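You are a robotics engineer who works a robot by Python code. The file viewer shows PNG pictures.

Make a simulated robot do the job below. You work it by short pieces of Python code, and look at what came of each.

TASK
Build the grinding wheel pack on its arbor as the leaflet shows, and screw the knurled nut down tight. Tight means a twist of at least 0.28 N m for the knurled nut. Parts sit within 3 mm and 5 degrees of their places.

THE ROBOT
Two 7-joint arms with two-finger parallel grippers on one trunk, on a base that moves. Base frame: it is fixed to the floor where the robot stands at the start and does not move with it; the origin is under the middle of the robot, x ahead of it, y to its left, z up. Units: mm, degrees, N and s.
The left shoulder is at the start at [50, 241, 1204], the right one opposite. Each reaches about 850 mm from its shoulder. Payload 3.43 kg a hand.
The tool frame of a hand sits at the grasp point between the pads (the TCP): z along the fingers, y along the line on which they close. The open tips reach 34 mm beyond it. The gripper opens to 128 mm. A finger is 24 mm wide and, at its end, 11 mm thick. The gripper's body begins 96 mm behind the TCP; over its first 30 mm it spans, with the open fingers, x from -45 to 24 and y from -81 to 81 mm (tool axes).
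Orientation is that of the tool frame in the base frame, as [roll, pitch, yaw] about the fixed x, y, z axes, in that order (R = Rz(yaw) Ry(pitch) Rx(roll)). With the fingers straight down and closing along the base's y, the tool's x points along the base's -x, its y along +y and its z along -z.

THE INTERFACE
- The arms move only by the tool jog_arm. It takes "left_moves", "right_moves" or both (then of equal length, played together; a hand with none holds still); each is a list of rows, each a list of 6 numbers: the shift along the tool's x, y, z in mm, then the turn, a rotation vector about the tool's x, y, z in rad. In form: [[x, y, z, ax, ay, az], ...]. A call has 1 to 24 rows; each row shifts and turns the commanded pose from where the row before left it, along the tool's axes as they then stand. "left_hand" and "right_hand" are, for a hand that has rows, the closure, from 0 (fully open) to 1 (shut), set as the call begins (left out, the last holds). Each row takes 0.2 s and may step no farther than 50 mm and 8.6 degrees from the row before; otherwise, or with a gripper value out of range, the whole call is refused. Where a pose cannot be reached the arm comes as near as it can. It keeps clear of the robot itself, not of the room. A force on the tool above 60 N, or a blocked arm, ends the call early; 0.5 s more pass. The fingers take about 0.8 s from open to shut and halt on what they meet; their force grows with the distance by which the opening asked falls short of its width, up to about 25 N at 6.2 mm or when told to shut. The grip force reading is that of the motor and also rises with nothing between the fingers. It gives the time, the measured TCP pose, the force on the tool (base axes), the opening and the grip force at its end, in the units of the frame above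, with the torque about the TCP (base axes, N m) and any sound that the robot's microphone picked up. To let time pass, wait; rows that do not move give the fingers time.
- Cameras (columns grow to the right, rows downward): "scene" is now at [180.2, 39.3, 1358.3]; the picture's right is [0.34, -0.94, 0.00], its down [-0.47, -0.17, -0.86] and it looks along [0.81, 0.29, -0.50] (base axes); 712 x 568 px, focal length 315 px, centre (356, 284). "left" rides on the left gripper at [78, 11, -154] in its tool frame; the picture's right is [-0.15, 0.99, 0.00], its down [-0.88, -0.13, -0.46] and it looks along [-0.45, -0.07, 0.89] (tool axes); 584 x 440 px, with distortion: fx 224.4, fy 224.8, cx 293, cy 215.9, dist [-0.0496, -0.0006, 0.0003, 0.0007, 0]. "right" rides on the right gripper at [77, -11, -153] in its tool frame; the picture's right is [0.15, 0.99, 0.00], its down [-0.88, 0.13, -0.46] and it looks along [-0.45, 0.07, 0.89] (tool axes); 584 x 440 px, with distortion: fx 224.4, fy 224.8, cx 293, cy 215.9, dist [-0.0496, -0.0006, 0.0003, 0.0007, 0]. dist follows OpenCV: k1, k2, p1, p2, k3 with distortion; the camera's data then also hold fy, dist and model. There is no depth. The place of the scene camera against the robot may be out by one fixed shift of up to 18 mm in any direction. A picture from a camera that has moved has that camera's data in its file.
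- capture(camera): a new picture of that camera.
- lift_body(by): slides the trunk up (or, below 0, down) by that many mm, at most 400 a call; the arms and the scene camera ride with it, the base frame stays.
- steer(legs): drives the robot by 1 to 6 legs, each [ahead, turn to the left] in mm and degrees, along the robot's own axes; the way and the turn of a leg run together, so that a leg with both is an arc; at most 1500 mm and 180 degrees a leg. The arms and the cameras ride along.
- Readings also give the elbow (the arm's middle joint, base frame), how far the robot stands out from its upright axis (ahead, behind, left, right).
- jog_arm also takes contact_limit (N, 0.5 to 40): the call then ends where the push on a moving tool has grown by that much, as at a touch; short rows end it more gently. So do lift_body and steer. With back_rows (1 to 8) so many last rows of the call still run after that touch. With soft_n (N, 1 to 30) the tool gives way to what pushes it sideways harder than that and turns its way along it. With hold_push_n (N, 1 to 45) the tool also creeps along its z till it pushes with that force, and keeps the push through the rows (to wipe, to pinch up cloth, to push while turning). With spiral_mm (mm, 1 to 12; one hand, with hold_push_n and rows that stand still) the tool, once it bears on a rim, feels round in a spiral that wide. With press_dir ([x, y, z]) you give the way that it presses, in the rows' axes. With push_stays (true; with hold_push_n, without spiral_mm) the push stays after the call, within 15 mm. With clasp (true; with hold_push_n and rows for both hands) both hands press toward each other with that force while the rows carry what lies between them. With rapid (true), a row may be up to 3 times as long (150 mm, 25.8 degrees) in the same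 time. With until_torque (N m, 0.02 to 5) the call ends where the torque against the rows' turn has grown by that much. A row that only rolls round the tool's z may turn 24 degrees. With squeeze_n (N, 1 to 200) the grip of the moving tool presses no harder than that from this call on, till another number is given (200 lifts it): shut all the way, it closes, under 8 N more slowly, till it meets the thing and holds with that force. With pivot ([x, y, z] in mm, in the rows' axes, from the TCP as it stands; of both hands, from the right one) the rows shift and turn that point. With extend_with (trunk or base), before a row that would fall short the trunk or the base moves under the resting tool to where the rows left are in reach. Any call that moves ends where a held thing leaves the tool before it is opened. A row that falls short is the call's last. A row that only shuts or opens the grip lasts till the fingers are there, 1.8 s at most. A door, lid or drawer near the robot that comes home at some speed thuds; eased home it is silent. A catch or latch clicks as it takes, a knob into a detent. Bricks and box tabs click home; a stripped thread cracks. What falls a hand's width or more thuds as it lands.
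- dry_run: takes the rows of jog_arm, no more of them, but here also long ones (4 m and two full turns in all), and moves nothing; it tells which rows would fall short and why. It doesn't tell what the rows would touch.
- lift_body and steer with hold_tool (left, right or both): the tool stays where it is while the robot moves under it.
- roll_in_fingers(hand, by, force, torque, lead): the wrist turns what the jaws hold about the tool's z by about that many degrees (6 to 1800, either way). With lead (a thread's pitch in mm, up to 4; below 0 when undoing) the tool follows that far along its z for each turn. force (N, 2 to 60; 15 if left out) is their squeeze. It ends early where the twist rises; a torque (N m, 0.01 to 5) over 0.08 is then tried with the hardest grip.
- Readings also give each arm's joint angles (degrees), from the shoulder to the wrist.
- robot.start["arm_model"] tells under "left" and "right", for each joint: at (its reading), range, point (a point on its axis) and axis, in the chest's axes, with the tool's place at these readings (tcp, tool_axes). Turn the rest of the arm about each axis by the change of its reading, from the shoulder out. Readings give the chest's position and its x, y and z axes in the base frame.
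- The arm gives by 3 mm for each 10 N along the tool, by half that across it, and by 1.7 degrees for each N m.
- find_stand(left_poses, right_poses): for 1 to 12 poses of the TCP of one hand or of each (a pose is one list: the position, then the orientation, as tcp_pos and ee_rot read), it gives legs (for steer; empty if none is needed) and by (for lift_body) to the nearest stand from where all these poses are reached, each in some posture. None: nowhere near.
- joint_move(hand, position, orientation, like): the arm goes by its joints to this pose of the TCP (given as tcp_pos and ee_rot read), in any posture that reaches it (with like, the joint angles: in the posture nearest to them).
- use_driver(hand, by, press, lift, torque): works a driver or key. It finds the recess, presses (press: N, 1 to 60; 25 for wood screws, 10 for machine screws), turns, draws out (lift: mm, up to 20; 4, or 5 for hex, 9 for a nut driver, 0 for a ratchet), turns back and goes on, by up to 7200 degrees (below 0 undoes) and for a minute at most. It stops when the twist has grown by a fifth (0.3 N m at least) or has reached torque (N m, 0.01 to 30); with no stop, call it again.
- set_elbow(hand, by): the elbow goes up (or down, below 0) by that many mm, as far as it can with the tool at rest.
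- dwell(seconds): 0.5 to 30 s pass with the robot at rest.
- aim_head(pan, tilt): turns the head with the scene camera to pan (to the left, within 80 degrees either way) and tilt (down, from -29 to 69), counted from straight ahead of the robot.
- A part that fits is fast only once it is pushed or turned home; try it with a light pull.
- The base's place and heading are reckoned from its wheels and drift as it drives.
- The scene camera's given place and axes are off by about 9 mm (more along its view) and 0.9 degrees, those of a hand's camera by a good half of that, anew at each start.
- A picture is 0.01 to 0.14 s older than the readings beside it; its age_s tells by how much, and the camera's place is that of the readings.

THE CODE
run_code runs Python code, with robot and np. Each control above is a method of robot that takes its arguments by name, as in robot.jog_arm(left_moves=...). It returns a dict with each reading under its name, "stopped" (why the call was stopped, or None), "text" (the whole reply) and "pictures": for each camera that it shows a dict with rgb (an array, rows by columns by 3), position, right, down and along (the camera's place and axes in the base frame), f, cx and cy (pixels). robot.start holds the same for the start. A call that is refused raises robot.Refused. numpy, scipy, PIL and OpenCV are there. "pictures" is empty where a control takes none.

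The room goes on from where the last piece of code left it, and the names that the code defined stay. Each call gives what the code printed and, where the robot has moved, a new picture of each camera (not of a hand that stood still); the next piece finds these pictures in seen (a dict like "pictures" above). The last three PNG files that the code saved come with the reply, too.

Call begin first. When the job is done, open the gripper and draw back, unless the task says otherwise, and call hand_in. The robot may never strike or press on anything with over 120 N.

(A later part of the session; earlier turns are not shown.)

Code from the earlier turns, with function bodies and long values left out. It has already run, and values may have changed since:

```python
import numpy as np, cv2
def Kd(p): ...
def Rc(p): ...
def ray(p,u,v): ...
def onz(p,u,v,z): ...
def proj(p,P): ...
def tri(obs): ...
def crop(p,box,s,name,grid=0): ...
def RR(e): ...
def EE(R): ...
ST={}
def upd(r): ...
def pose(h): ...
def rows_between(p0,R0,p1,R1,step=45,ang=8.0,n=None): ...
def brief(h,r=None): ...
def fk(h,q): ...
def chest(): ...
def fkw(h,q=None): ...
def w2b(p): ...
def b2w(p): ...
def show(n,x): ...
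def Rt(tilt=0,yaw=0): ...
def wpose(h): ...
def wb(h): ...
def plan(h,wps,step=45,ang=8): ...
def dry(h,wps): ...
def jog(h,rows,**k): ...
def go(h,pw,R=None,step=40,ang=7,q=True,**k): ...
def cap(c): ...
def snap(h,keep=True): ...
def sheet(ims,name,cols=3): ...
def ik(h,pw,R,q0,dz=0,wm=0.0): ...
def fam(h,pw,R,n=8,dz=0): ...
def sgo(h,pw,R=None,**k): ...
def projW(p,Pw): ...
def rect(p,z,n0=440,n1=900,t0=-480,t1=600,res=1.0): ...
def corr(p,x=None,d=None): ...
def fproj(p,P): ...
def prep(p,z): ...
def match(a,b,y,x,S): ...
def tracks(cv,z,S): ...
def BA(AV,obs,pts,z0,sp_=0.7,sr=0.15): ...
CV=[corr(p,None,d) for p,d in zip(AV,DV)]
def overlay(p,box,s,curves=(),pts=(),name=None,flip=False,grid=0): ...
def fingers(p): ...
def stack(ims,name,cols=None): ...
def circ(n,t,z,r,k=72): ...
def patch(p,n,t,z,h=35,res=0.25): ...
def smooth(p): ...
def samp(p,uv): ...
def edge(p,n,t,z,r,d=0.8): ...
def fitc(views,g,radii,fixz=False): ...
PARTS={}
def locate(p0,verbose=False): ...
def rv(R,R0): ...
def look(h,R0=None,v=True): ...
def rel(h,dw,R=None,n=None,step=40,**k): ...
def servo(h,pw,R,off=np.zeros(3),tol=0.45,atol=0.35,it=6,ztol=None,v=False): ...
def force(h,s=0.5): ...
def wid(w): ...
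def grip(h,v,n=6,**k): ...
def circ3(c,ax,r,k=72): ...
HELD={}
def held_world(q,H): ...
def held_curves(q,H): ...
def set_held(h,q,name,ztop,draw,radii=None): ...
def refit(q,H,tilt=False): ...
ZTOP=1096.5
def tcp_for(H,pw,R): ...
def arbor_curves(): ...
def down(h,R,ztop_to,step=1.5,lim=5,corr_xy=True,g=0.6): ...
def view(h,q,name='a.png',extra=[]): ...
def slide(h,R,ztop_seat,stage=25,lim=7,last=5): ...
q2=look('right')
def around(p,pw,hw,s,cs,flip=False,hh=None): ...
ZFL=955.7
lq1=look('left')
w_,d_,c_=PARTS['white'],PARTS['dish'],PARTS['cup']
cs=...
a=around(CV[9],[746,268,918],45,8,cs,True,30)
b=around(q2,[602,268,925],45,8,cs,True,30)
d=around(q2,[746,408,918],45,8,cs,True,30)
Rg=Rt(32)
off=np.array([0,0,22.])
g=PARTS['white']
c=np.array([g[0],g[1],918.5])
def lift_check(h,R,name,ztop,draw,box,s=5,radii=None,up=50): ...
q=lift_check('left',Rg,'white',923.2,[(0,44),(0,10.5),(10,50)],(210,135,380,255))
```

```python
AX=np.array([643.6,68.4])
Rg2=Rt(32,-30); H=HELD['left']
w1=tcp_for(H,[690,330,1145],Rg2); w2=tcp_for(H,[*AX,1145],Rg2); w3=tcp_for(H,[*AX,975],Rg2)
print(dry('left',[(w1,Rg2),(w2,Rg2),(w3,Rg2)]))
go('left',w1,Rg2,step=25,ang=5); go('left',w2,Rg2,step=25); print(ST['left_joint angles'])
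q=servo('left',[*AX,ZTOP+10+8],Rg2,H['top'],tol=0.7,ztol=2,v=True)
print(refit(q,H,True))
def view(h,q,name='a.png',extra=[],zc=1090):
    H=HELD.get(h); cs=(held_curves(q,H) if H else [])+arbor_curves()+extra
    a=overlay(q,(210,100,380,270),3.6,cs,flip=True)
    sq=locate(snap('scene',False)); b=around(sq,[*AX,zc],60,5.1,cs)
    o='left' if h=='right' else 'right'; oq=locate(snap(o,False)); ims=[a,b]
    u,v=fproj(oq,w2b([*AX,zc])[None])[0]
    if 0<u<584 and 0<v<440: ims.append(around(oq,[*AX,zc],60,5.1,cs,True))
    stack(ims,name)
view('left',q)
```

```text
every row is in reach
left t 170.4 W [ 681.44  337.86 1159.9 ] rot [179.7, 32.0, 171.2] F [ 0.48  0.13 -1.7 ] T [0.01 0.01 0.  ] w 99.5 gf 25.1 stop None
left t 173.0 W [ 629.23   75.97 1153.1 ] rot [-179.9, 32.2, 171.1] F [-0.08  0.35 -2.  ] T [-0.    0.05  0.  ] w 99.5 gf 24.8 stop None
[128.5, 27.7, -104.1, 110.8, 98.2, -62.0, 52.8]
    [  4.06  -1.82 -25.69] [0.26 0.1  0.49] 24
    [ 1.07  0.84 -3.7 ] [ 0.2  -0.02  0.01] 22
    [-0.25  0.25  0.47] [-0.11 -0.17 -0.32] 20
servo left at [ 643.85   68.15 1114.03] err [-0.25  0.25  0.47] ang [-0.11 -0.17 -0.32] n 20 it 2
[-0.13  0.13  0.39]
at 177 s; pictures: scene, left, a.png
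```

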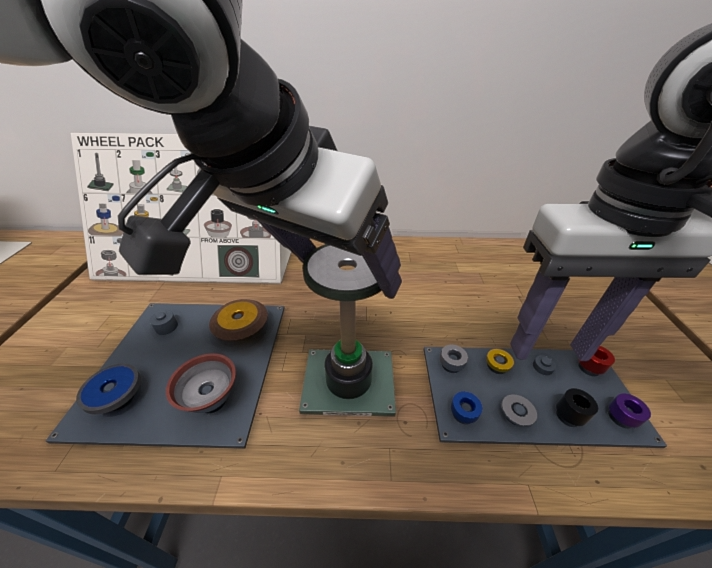

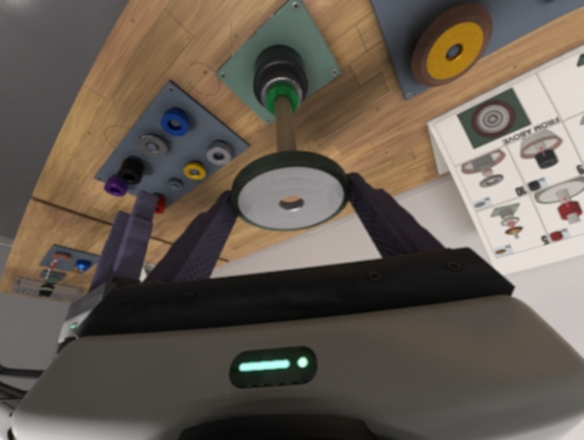

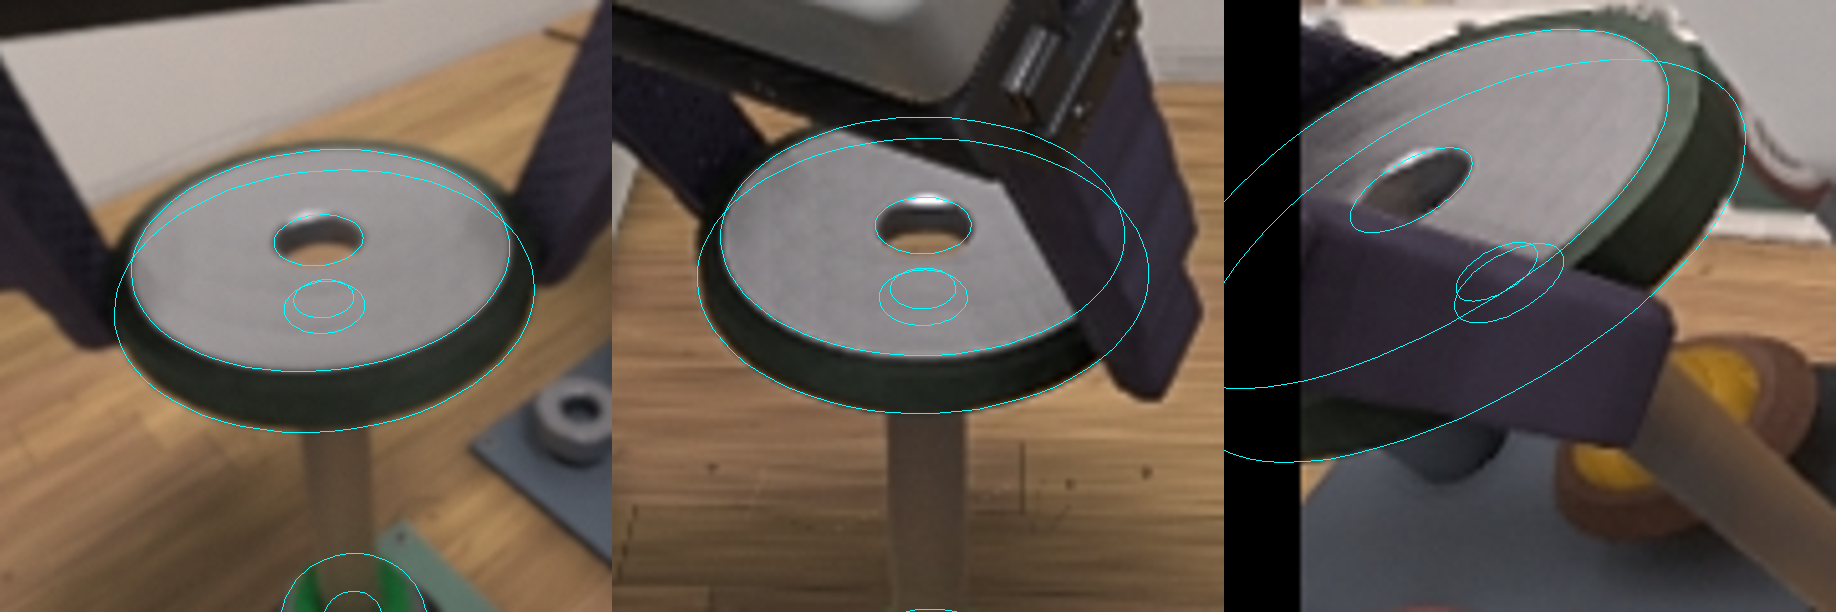

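```python
q,st=down('left',Rg2,ZTOP-5,step=1)
if not st: q=slide('left',Rg2,ZFL+20)
view('left',q,zc=990)
```

```text
top at [ 645.67   67.48 1103.73] off [ 2.07 -0.92] tilt [ 0.54 -0.23] F [-1.53  1.57 -1.2 ] w 99.5 slip [-0.19  0.15  0.37] n 19 stop stopped in row 15 (left hand): the force on the tool changed by as muc
at 183 s; pictures: scene, left, a.png
```

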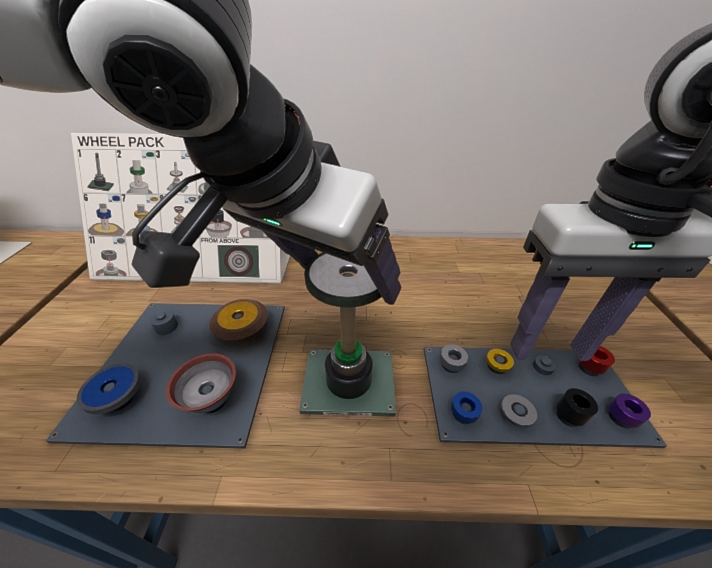

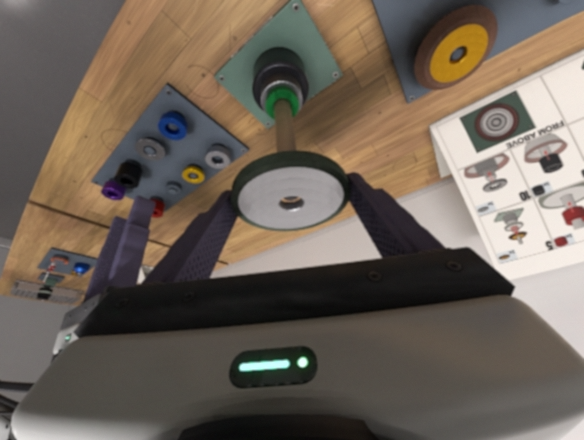

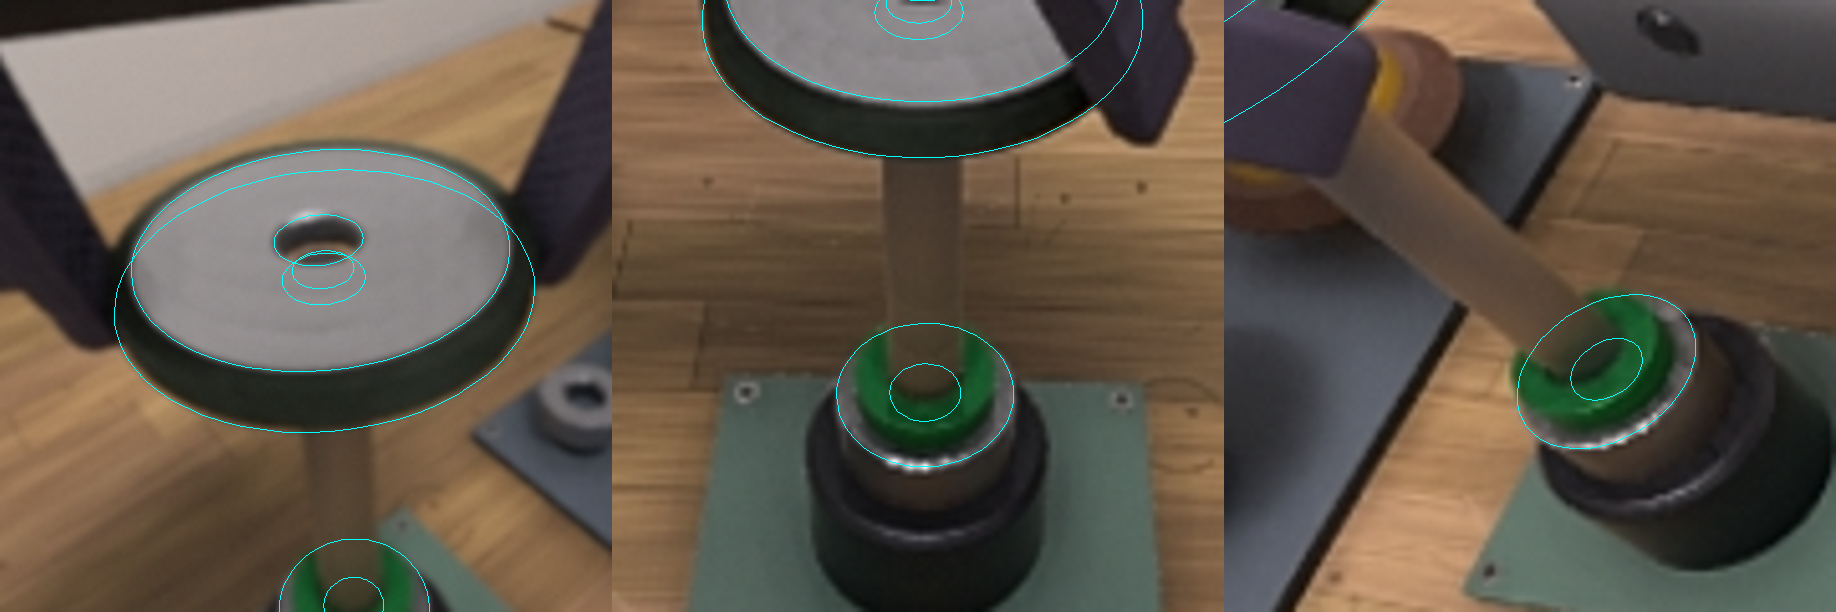

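```python
def centre(h,R,tol=0.7,it=4):
    H=HELD[h]
    for i in range(it):
        q=look(h,R,False); c,ax=held_world(q,H); e=AX-c[:2]; F=b2w(ST[h+'_ft_force'])
        print('  centre',c,e,'F',F)
        if np.linalg.norm(e)<tol: break
        rel(h,[0.8*e[0],0.8*e[1],0],q['R'],n=2,contact_limit=8)
    return q
def enter(h,R,hh,lim=6):
    for i in range(4):
        centre(h,R)
        q,st=down(h,R,ZTOP+hh-14,step=1,lim=lim)
        if not st: return q,True
    return q,False
q,ok=enter('left',Rg2,10)
if ok: q=slide('left',Rg2,ZFL+20)
view('left',q,zc=990)
```

```text
centre [ 645.61   67.57 1103.79] [-2.01  0.83] F [-1.53  1.57 -1.2 ]
  centre [ 644.68   68.68 1104.2 ] [-1.08 -0.28] F [ 0.48  0.13 -1.6 ]
  centre [ 642.97   68.36 1103.31] [0.63 0.04] F [-0.5  -0.45 -1.8 ]
top at [ 643.37   68.66 1093.83] off [-0.23  0.26] tilt [ 0.26 -0.09] F [ 1.58  0.45 -1.6 ] w 99.5 slip [ 0.23 -0.13 -0.33] n 19 stop None
top [ 643.94   68.08 1068.39] rem 92.7 tilt [ 0.28 -0.21] F [ 1.79  2.09 -1.6 ] w 99.5 slip [ 0.04 -0.05 -0.13] n 17 stop None
top [ 644.06   68.04 1042.63] rem 66.9 tilt [ 0.48 -0.22] F [ 0.93  3.18 -2.9 ] w 99.5 slip [ 0.07 -0.09 -0.21] n 19 stop None
top [ 643.72   68.17 1017.19] rem 41.5 tilt [ 0.29 -0.24] F [ 3.16  2.84 -1.4 ] w 99.5 slip [ 0.02 -0.05 -0.1 ] n 17 stop None
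top [643.55  68.3  991.41] rem 15.7 tilt [ 0.37 -0.11] F [-0.86  0.55 -1.4 ] w 99.5 slip [ 0.04 -0.04 -0.11] n 18 stop None
top [643.37  68.48 981.69] rem 6.0 tilt [ 0.35 -0.1 ] F [-0.39  0.37 -3.  ] w 99.5 slip [ 0.03 -0.03 -0.07] n 16 stop None
top [643.68  68.09 976.01] rem 0.3 tilt [ 0.28 -0.06] F [-0.    0.54 -1.9 ] w 99.5 slip [ 0.02 -0.03 -0.06] n 19 stop stopped in row 10 (left hand): the force on the tool changed
at 211 s; pictures: scene, left, a.png
```

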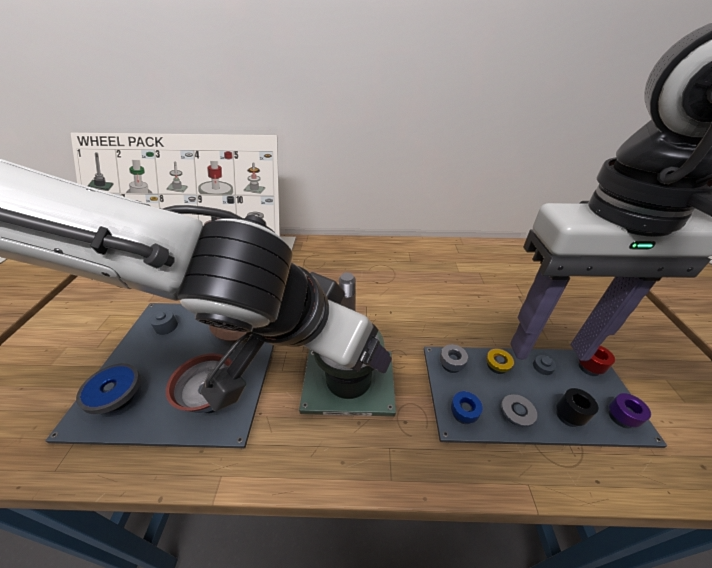

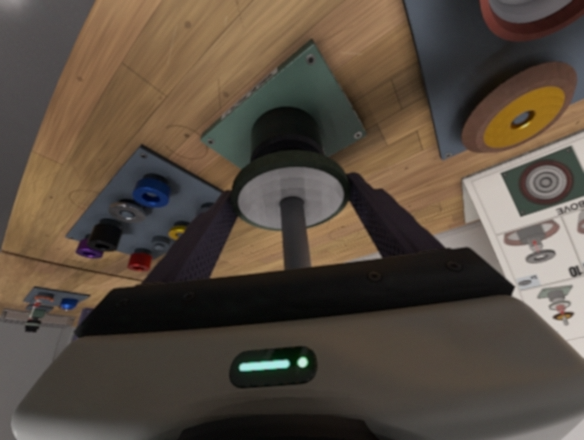

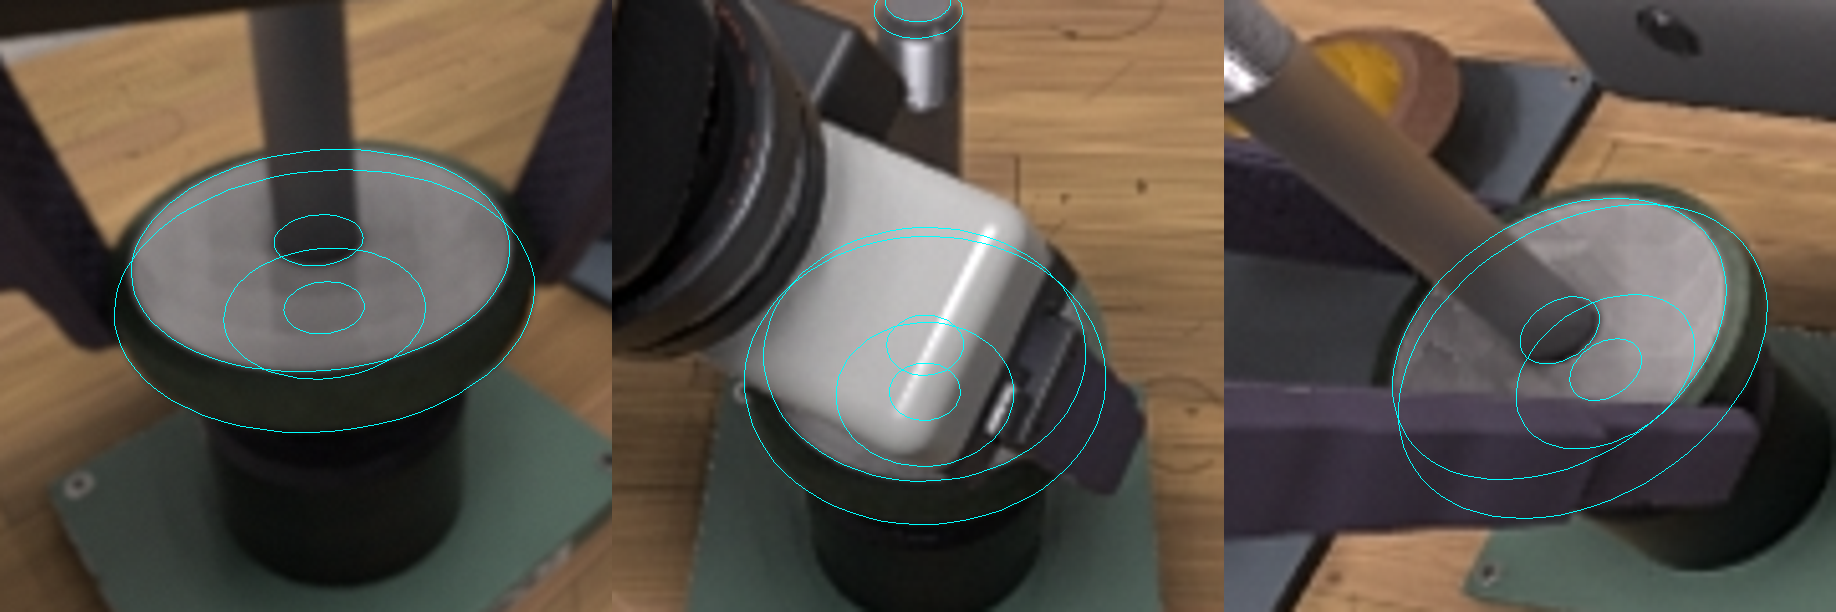

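```python
grip('left',wid(120),n=5); HELD.pop('left')
jog('left',[[0,0,-15,0,0,0]]*5,contact_limit=8); wb('left')
go('left',[570,190,1070],Rt(25,-30)); go('left',[660,310,1080],Rt(0,0))
ZB=899.5
def approach(h,name,zc,R,off,w,hover=45,tol=0.6):
    g=PARTS[name]; c=np.array([g[0],g[1],zc]); off=np.array(off,float)
    go(h,c+[0,0,hover+35]-b2w(R@off),R,hand=wid(w))
    q=servo(h,c+[0,0,hover],R,off,tol=1.2,ztol=3)
    r=rel(h,[0,0,-(hover-3)],R,n=int(hover/4),contact_limit=4); wb(h)
    if r['stopped']: return look(h,R)
    return servo(h,c,R,off,tol=tol,ztol=0.8)
Rg=Rt(0)
q=approach('right','red',ZB+4,Rg,[0,0,34],56)
g=PARTS['red']; overlay(q,(220,140,380,260),6,fingers(q)+[circ(g[0],g[1],ZB+25,20),circ(g[0],g[1],ZB,20)],flip=True,name='a.png')
```

```text
left t 212.5 W [634.31  73.33 989.3 ] rot [-179.9, 31.9, 171.7] F [-0.11 -0.28  0.5 ] T [ 0.    0.01 -0.02] w 119.5 gf 0.1 stop None
left t 215.9 W [ 597.05   91.98 1052.8 ] rot [179.9, 31.9, 171.7] F [ 1.06  0.23 -0.4 ] T [ 0.03  0.01 -0.03] w 119.5 gf 0.1 stop None
left t 217.0 W [ 569.14  191.64 1070.6 ] rot [-179.8, 25.2, 171.3] F [ 0.22  0.56 -0.5 ] T [ 0.04 -0.03  0.  ] w 119.5 gf 0.2 stop None
left t 218.6 W [ 663.8   310.52 1080.2 ] rot [179.7, -0.4, -158.4] F [ 0.18  0.47 -0.5 ] T [ 0.    0.   -0.03] w 119.5 gf 0.1 stop None
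right t 220.2 W [ 675.72 -324.96 1018.6 ] rot [179.9, 0.1, -158.6] F [ 0.63 -0.03  0.  ] T [ 0.01 -0.03  0.  ] w 56.5 gf 0.1 stop None
servo right at [ 674.42 -323.57  948.31] err [ 0.32 -0.51  0.19] ang [-0.07 -0.04 -0.02] n 35 it 1
right t 224.9 W [ 675.74 -325.19  941.3 ] rot [-180.0, 0.1, -158.6] F [-0.24 -0.87 -0.2 ] T [ 0.01 -0.01 -0.01] w 56.5 gf 0.0 stop None
servo right at [ 674.73 -324.08  904.09] err [ 0.01 -0.01 -0.59] ang [-0.01  0.04  0.01] n 19 it 1
at 226 s; pictures: scene, right, left, a.png
```

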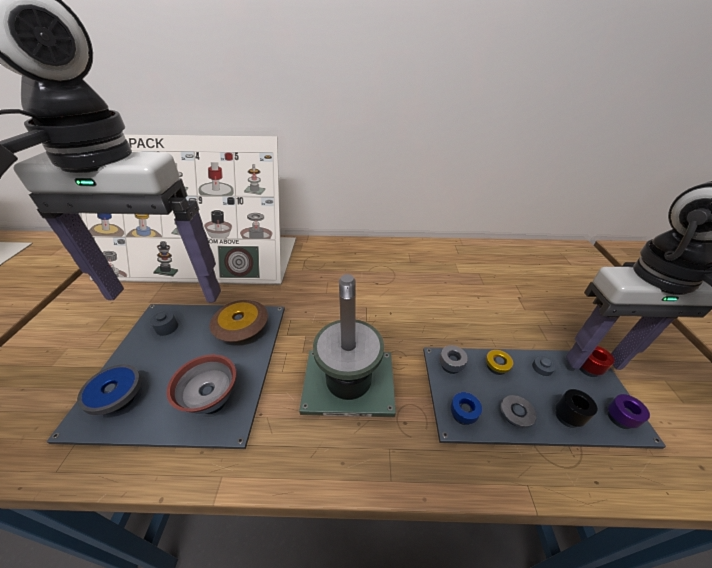

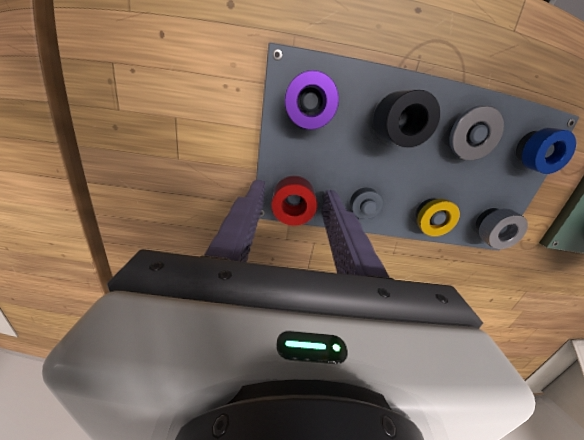

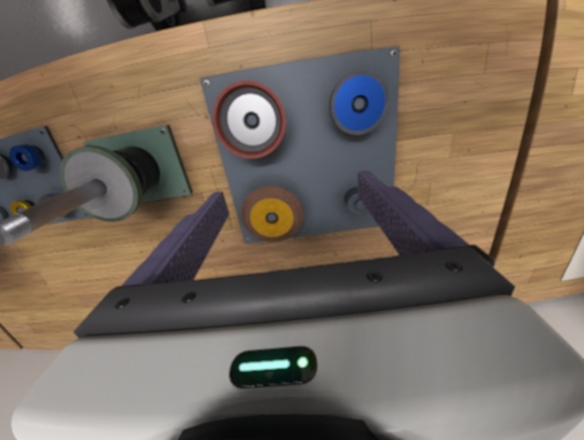

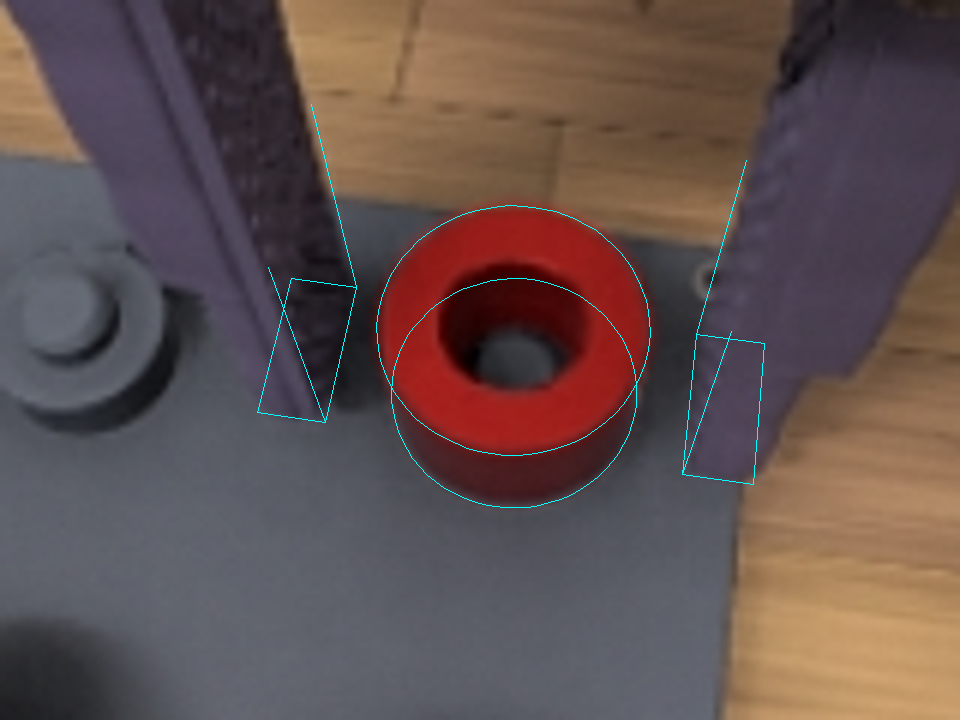

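```python
go('left',[640,350,1100],Rt(0,0))
q=lift_check('right',Rg,'red',ZB+25,[(0,20),(0,10.5),(25,20)],(240,150,360,250),6)
def carry(h,R,hh,via):
    H=HELD[h]; zt=ZTOP+hh+35
    w1=tcp_for(H,[*via,zt],R); w2=tcp_for(H,[*AX,zt],R)
    d=dry(h,[(w1,R),(w2,R)]); print(d); assert 'every row' in d
    go(h,w1,R,step=28,ang=5); go(h,w2,R,step=28); print(ST[h+'_joint angles'])
    q=servo(h,[*AX,ZTOP+hh+5],R,H['top'],tol=0.7,ztol=2)
    print('slip',refit(q,H,True)); return q
Rg2=Rt(0,0)
q=carry('right',Rg2,25,[660,-200]); view('right',q,'b.png')
```

```text
left t 227.3 W [ 638.92  348.59 1098.4 ] rot [-179.7, 0.1, -158.0] F [ 0.65 -0.26  0.5 ] T [-0.   -0.01 -0.01] w 119.5 gf 0.1 stop None
right t 229.0 W [ 675.05 -325.02  938.1 ] rot [-180.0, 0.1, -158.6] F [ 0.11 -0.26  0.2 ] T [-0.01  0.03 -0.02] w 39.1 gf 25.3 stop None
[ 0.34 -0.24  0.  ]
  look right n 18 true [ 674.8  -324.15  937.98] read [ 675.05 -325.02  938.1 ] ('rot', array([ 0.04, -0.03, -0.01]), array([-0. , -0.1, -0.1]))
fit on pedestal [ 674.7  -324.19  925.05   19.75   10.59] was [ 674.74 -324.09  924.37   19.94   10.4 ]
top in tool [ 0.11 -0.05 13.48]
right t 231.9 W [ 674.17 -324.25  951.9 ] rot [-180.0, 0.1, -158.6] F [-0.37 -0.93 -0.5 ] T [0.01 0.02 0.01] w 39.1 gf 24.9 stop None
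right t 233.1 W [ 674.16 -325.64 1004.5 ] rot [179.9, 0.1, -158.6] F [-0.24  0.2  -0.6 ] T [ 0.   -0.02  0.03] w 39.1 gf 24.8 stop None
  look right n 37 true [ 674.16 -324.48 1003.55] read [ 674.16 -325.64 1004.5 ] ('rot', array([ 0.06, -0.  , -0.01]), array([ 0.1, -0.1, -0.1]))
slip [0.09 0.01] [ 0.07  0.01 -0.54]
every row is in reach
right t 235.7 W [ 659.92 -199.44 1168.6 ] rot [-180.0, -0.3, -158.7] F [-0.3   0.87 -1.2 ] T [-0.01  0.03 -0.03] w 39.1 gf 24.6 stop None
right t 238.1 W [ 641.14   70.21 1169.4 ] rot [-179.9, 0.2, -158.1] F [ 0.33  0.3  -1.3 ] T [0.02 0.   0.  ] w 39.1 gf 24.9 stop None
[115.6, 4.5, -90.6, 65.7, -67.2, 101.5, -115.7]
servo right at [ 643.94   68.28 1126.17] err [-0.34  0.12  0.33] ang [-0.03  0.05  0.14] n 57 it 4
slip [ 0.07  0.01 -0.74]
at 244 s; pictures: scene, right, left, a.png, b.png
```

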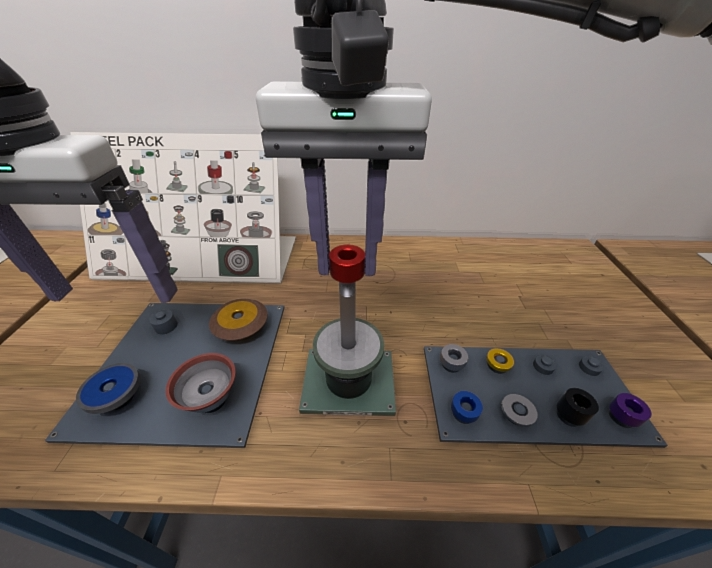

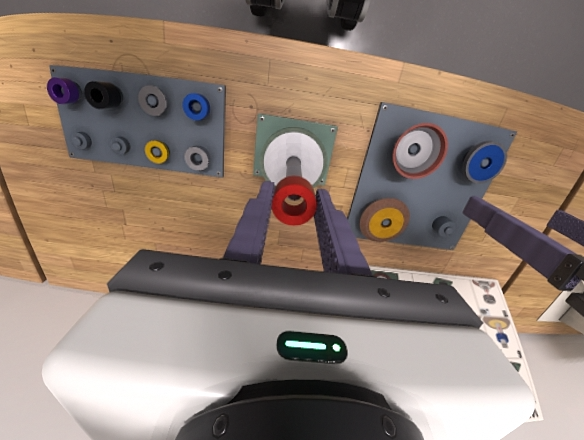

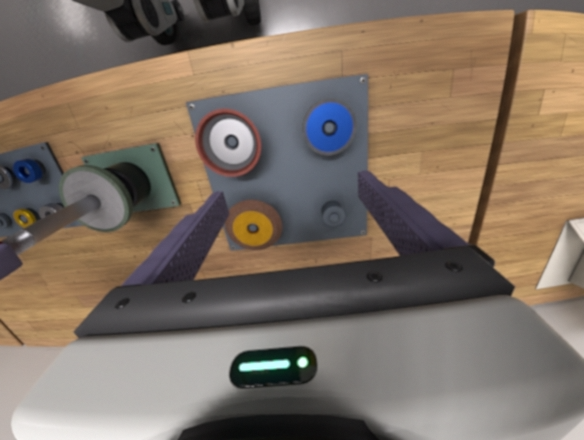

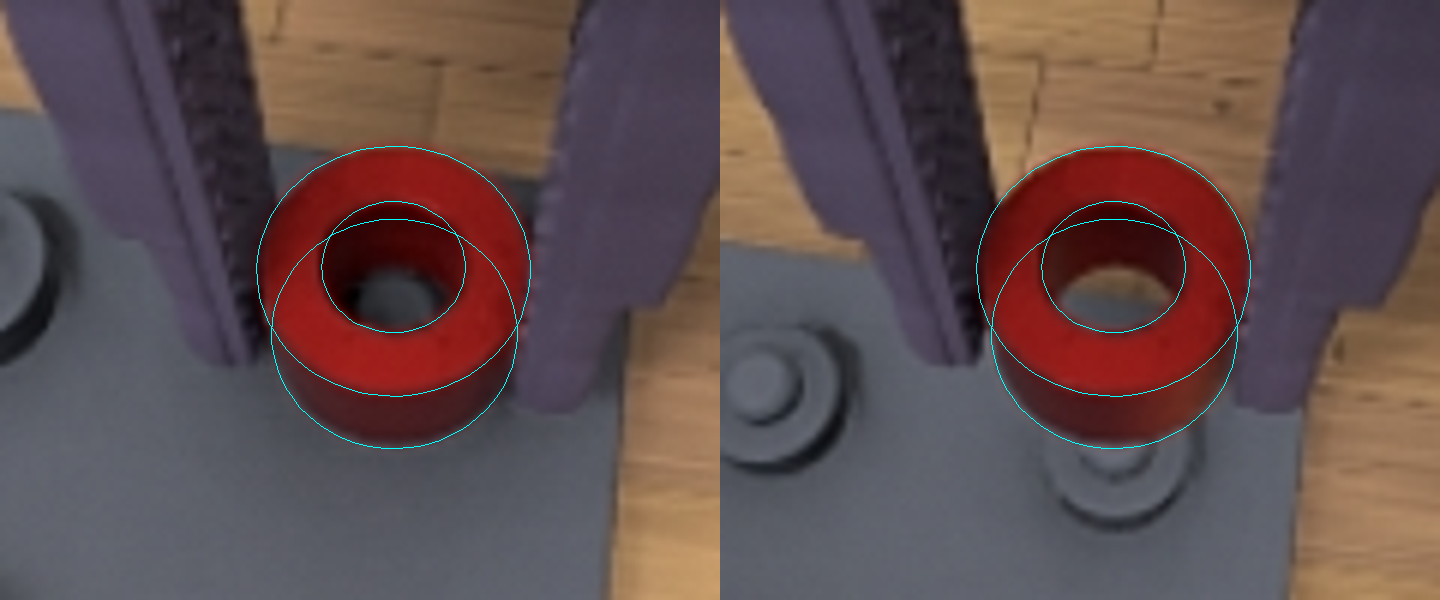

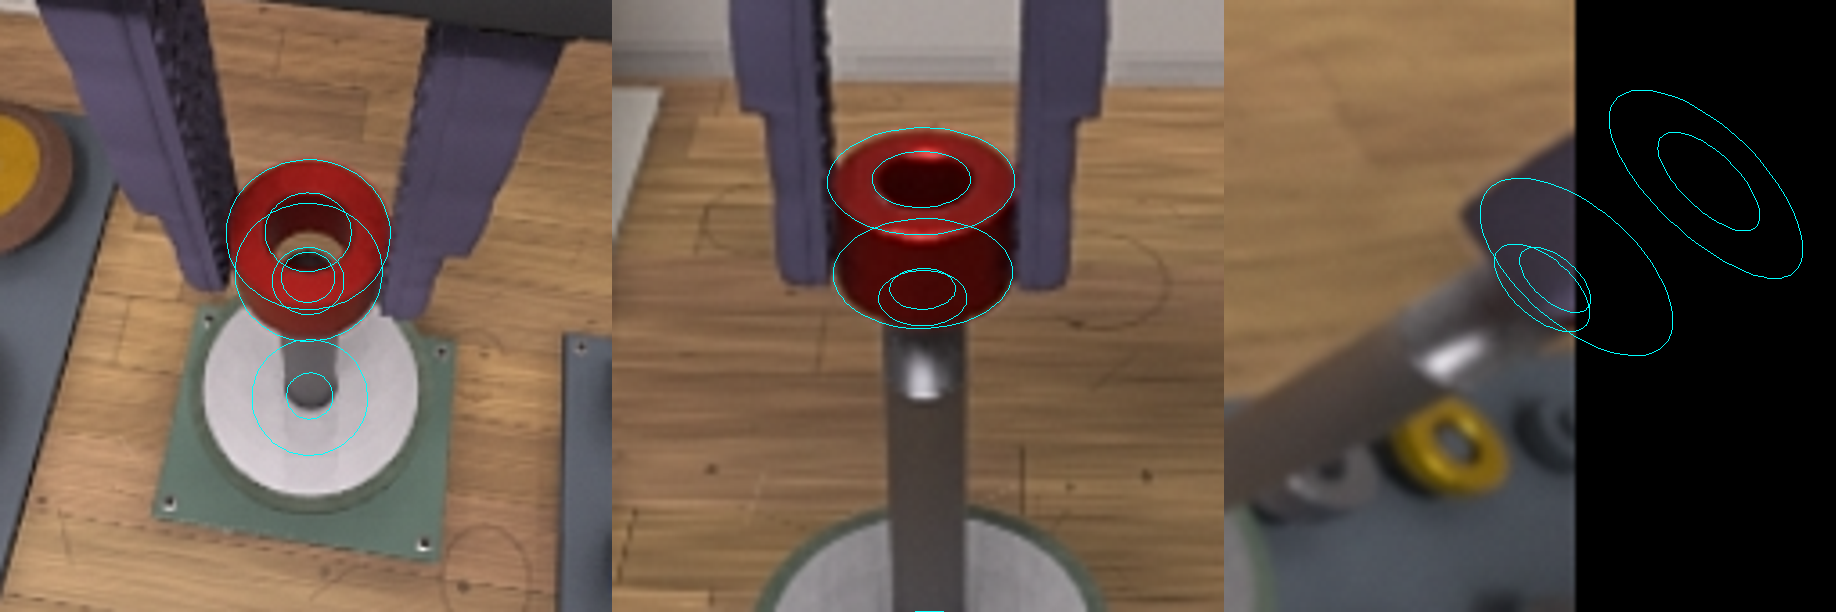

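```python
q,ok=enter('right',Rg2,25)
if ok: q=slide('right',Rg2,ZFL+45)
view('right',q,zc=1000)
```

```text
centre [ 643.98   68.33 1126.2 ] [-0.38  0.07] F [-0.58  0.44 -1.  ]
top at [ 643.46   68.23 1107.93] off [-0.14 -0.17] tilt [-0.11  0.21] F [ 0.43  2.19 -0.4 ] w 39.1 slip [ 0.09  0.   -0.98] n 53 stop None
top [ 643.86   68.55 1081.58] rem 80.9 tilt [-0.    0.39] F [-0.09 -0.5  -1.5 ] w 39.1 slip [ 0.15 -0.21 -0.98] n 47 stop None
top [ 643.74   68.62 1057.36] rem 56.7 tilt [-0.08  0.37] F [-0.24 -0.34  0.1 ] w 39.1 slip [-0.09  0.06 -3.14] n 43 stop None
top [ 643.66   68.35 1031.39] rem 30.7 tilt [-0.03  0.38] F [-0.44 -0.58 -0.6 ] w 39.1 slip [  0.38   0.11 -14.34] n 46 stop None
top [ 643.51   68.07 1006.68] rem 6.0 tilt [-0.08  0.18] F [0.89 3.09 0.  ] w 39.1 slip [-0.01 -0.02 -2.75] n 45 stop None
top [ 643.46   67.96 1000.54] rem -0.2 tilt [-0.11 -0.01] F [ 0.9   2.01 -0.5 ] w 39.1 slip [ 0.   -0.12 -2.74] n 44 stop stopped in row 12 (right hand): the force on the tool change
at 269 s; pictures: scene, right, a.png
```

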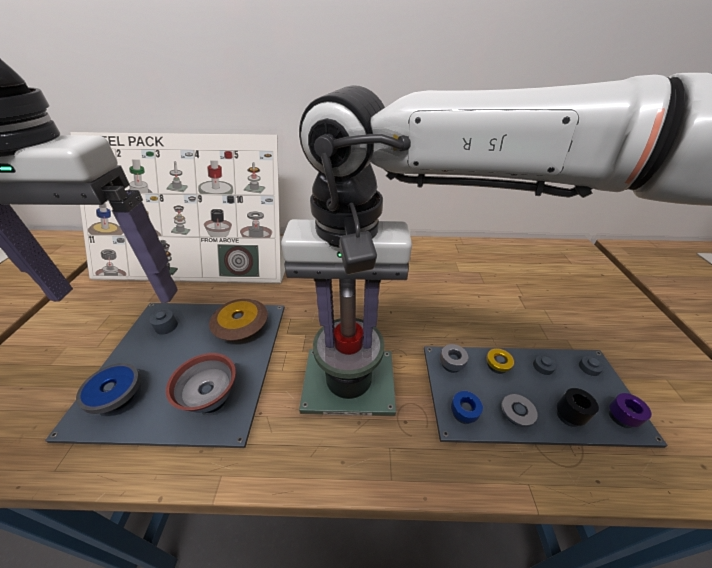

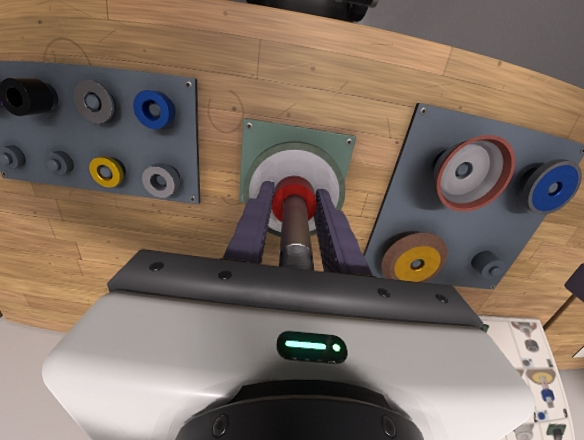

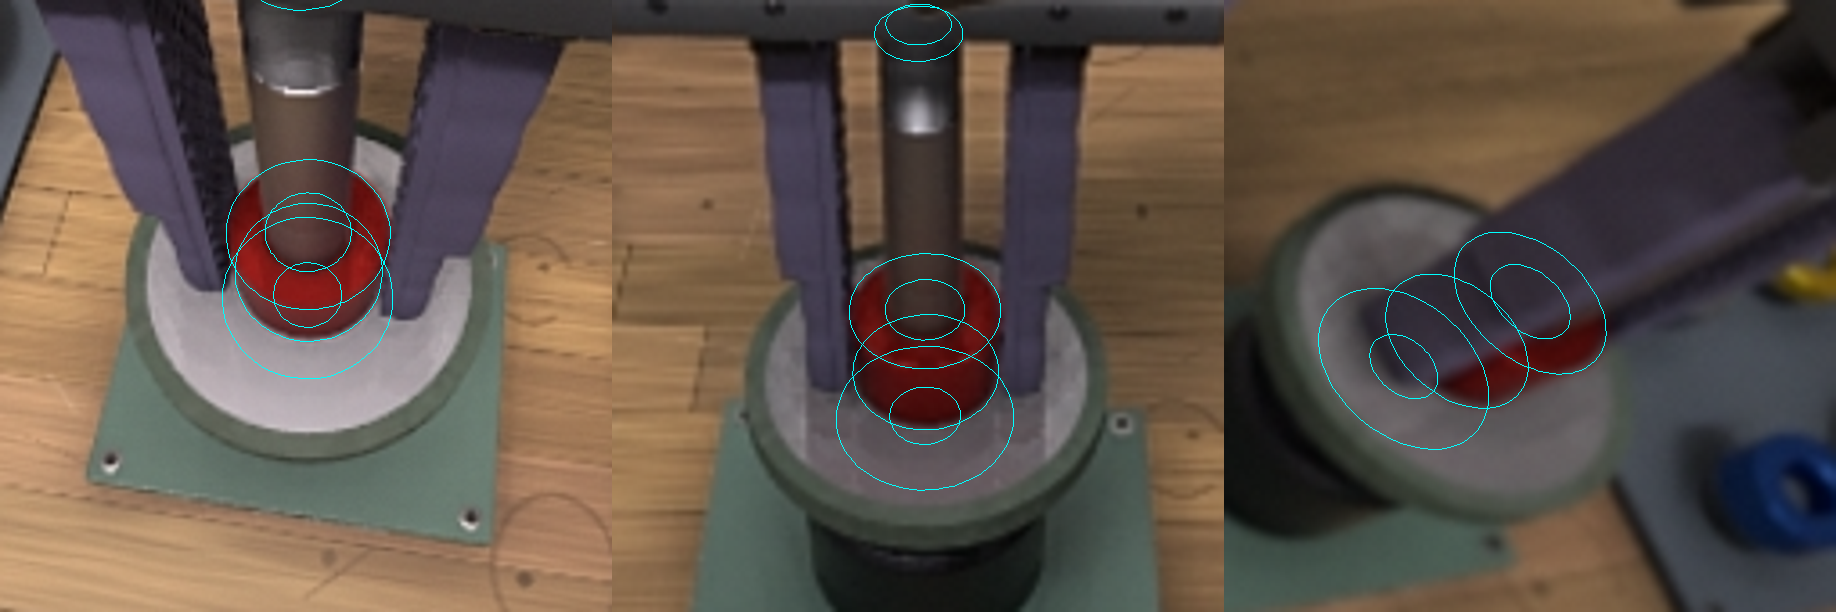

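```python
def release_up(h,w,R,to=1150):
    grip(h,wid(w),n=5); HELD.pop(h,None)
    z=wpose(h)[0][2]; r=rel(h,[0,0,15],R,n=4,contact_limit=6)
    if not r['stopped']: r=rel(h,[0,0,to-z-15],R,step=25)
    wb(h)
release_up('right',62,Rg2,1160)
go('right',[610,-170,1150],Rt(0)); go('right',[595,-170,1060],Rt(0))
print(dry('left',[([820,430,1130],Rt(52))]))
go('left',[760,420,1130],Rt(45)); go('left',[830,430,1130],Rt(52)); lq=look('left')
crop(np.ascontiguousarray(lq['rgb'][::-1,::-1]),(100,190,500,440),4,'a.png')
```

```text
right t 270.1 W [ 644.41   66.23 1013.8 ] rot [-179.8, 0.3, -158.6] F [-0.31 -0.52 -0.9 ] T [-0.02  0.04 -0.02] w 62.1 gf 0.1 stop None
right t 273.0 W [ 641.57   69.39 1162.5 ] rot [-179.9, 0.3, -158.6] F [0.54 0.   0.9 ] T [-0.02  0.02 -0.01] w 62.1 gf 0.1 stop None
right t 274.8 W [ 610.81 -172.68 1148.7 ] rot [179.9, 0.0, -158.5] F [-0.45  0.5   0.9 ] T [-0.02 -0.    0.02] w 62.1 gf 0.1 stop None
right t 275.8 W [ 591.02 -168.64 1058.3 ] rot [-179.7, -0.1, -158.6] F [0.11 0.28 0.2 ] T [-0.   -0.01 -0.01] w 62.1 gf 0.0 stop None
every row is in reach
left t 277.7 W [ 760.12  420.26 1126.9 ] rot [-180.0, 45.0, -158.5] F [-0.45 -0.04  0.9 ] T [ 0.02 -0.02 -0.01] w 119.5 gf 0.0 stop None
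left t 278.6 W [ 832.48  431.52 1131.9 ] rot [179.6, 51.9, -158.8] F [ 0.32 -0.02  0.7 ] T [ 0.01 -0.02 -0.01] w 119.5 gf 0.1 stop None
few 1
  look left n 1 true [ 832.48  431.52 1131.9 ] read [ 832.48  431.52 1131.9 ]
at 279 s; pictures: scene, right, left, a.png
```

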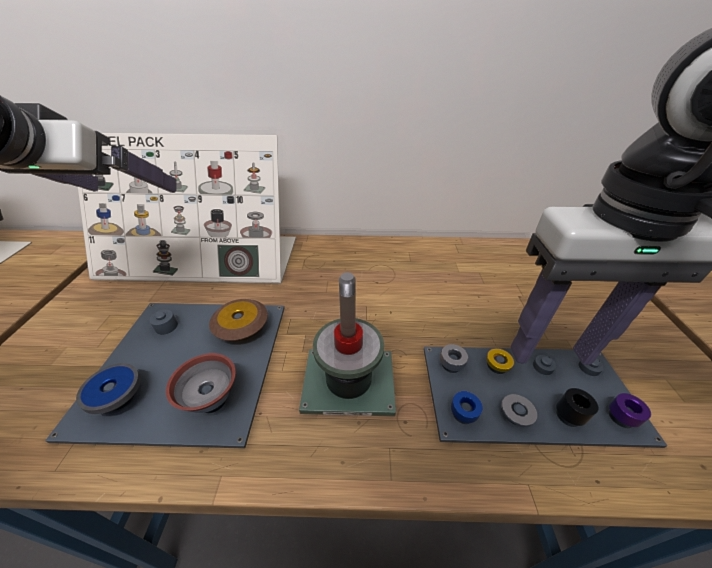

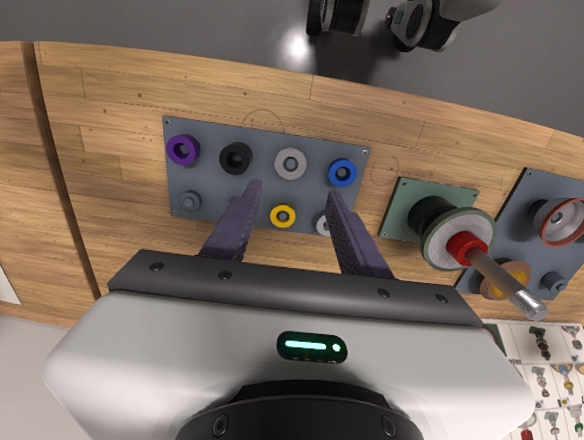

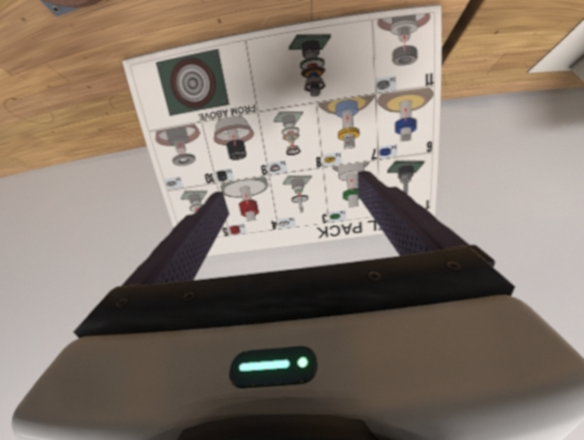

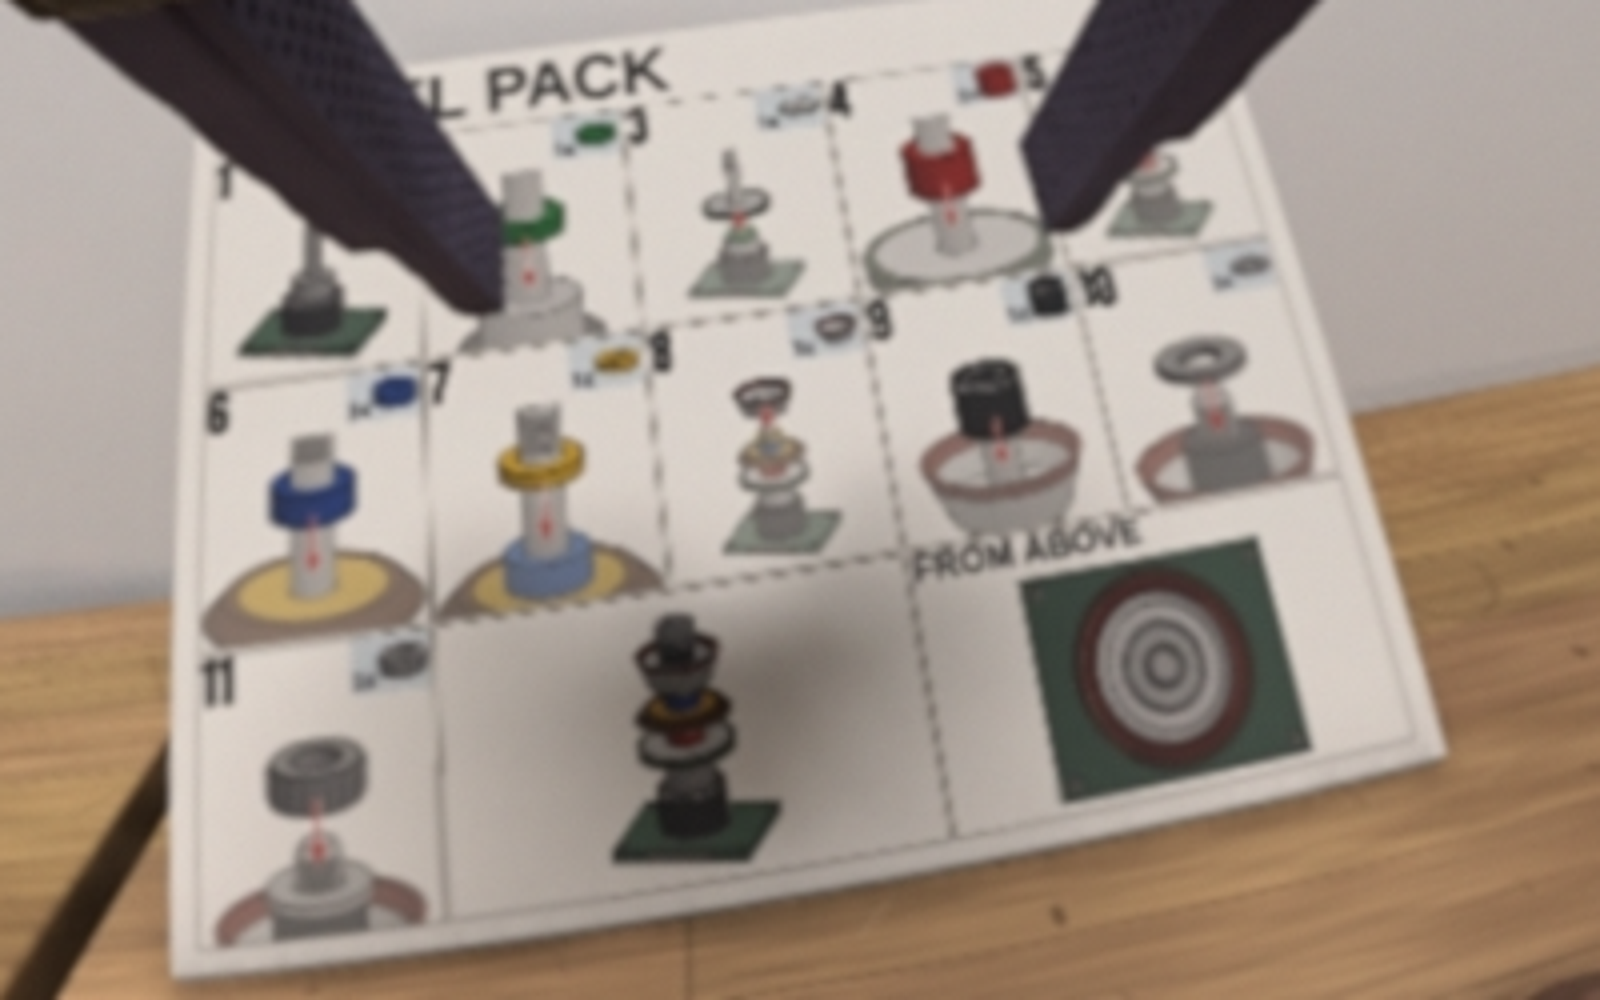

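```python
go('left',[740,380,1110],Rt(25)); 
Rg=Rt(0)
q=approach('left','dish',905.0,Rg,[0,0,34],118,hover=40,tol=0.5)
g=PARTS['dish']; overlay(q,(180,130,410,270),5,fingers(q)+[circ(g[0],g[1],923.5,34),circ(g[0],g[1],914,50),circ(g[0],g[1],923.5,10.5)],flip=True,name='a.png')
```

```text
left t 280.3 W [ 737.27  378.64 1111.2 ] rot [-179.8, 24.8, -158.3] F [ 0.3   0.21 -0.3 ] T [0.   0.03 0.01] w 119.5 gf 0.0 stop None
left t 281.9 W [ 748.15  269.56 1015.  ] rot [179.9, 0.0, -158.5] F [-0.14  1.02  0.1 ] T [0.   0.01 0.  ] w 117.4 gf 0.1 stop None
servo left at [745.89 267.62 944.59] err [-0.09  0.37  0.41] ang [-0.07  0.16 -0.07] n 19 it 2
left t 287.3 W [746.89 266.62 940.9 ] rot [180.0, 0.2, -158.4] F [ 1.08  0.01 -0.1 ] T [-0.03 -0.02  0.02] w 117.4 gf 0.1 stop None
servo left at [746.13 267.9  905.51] err [-0.33  0.09 -0.51] ang [-0.08  0.02 -0.08] n 16 it 3
at 291 s; pictures: scene, left, a.png
```

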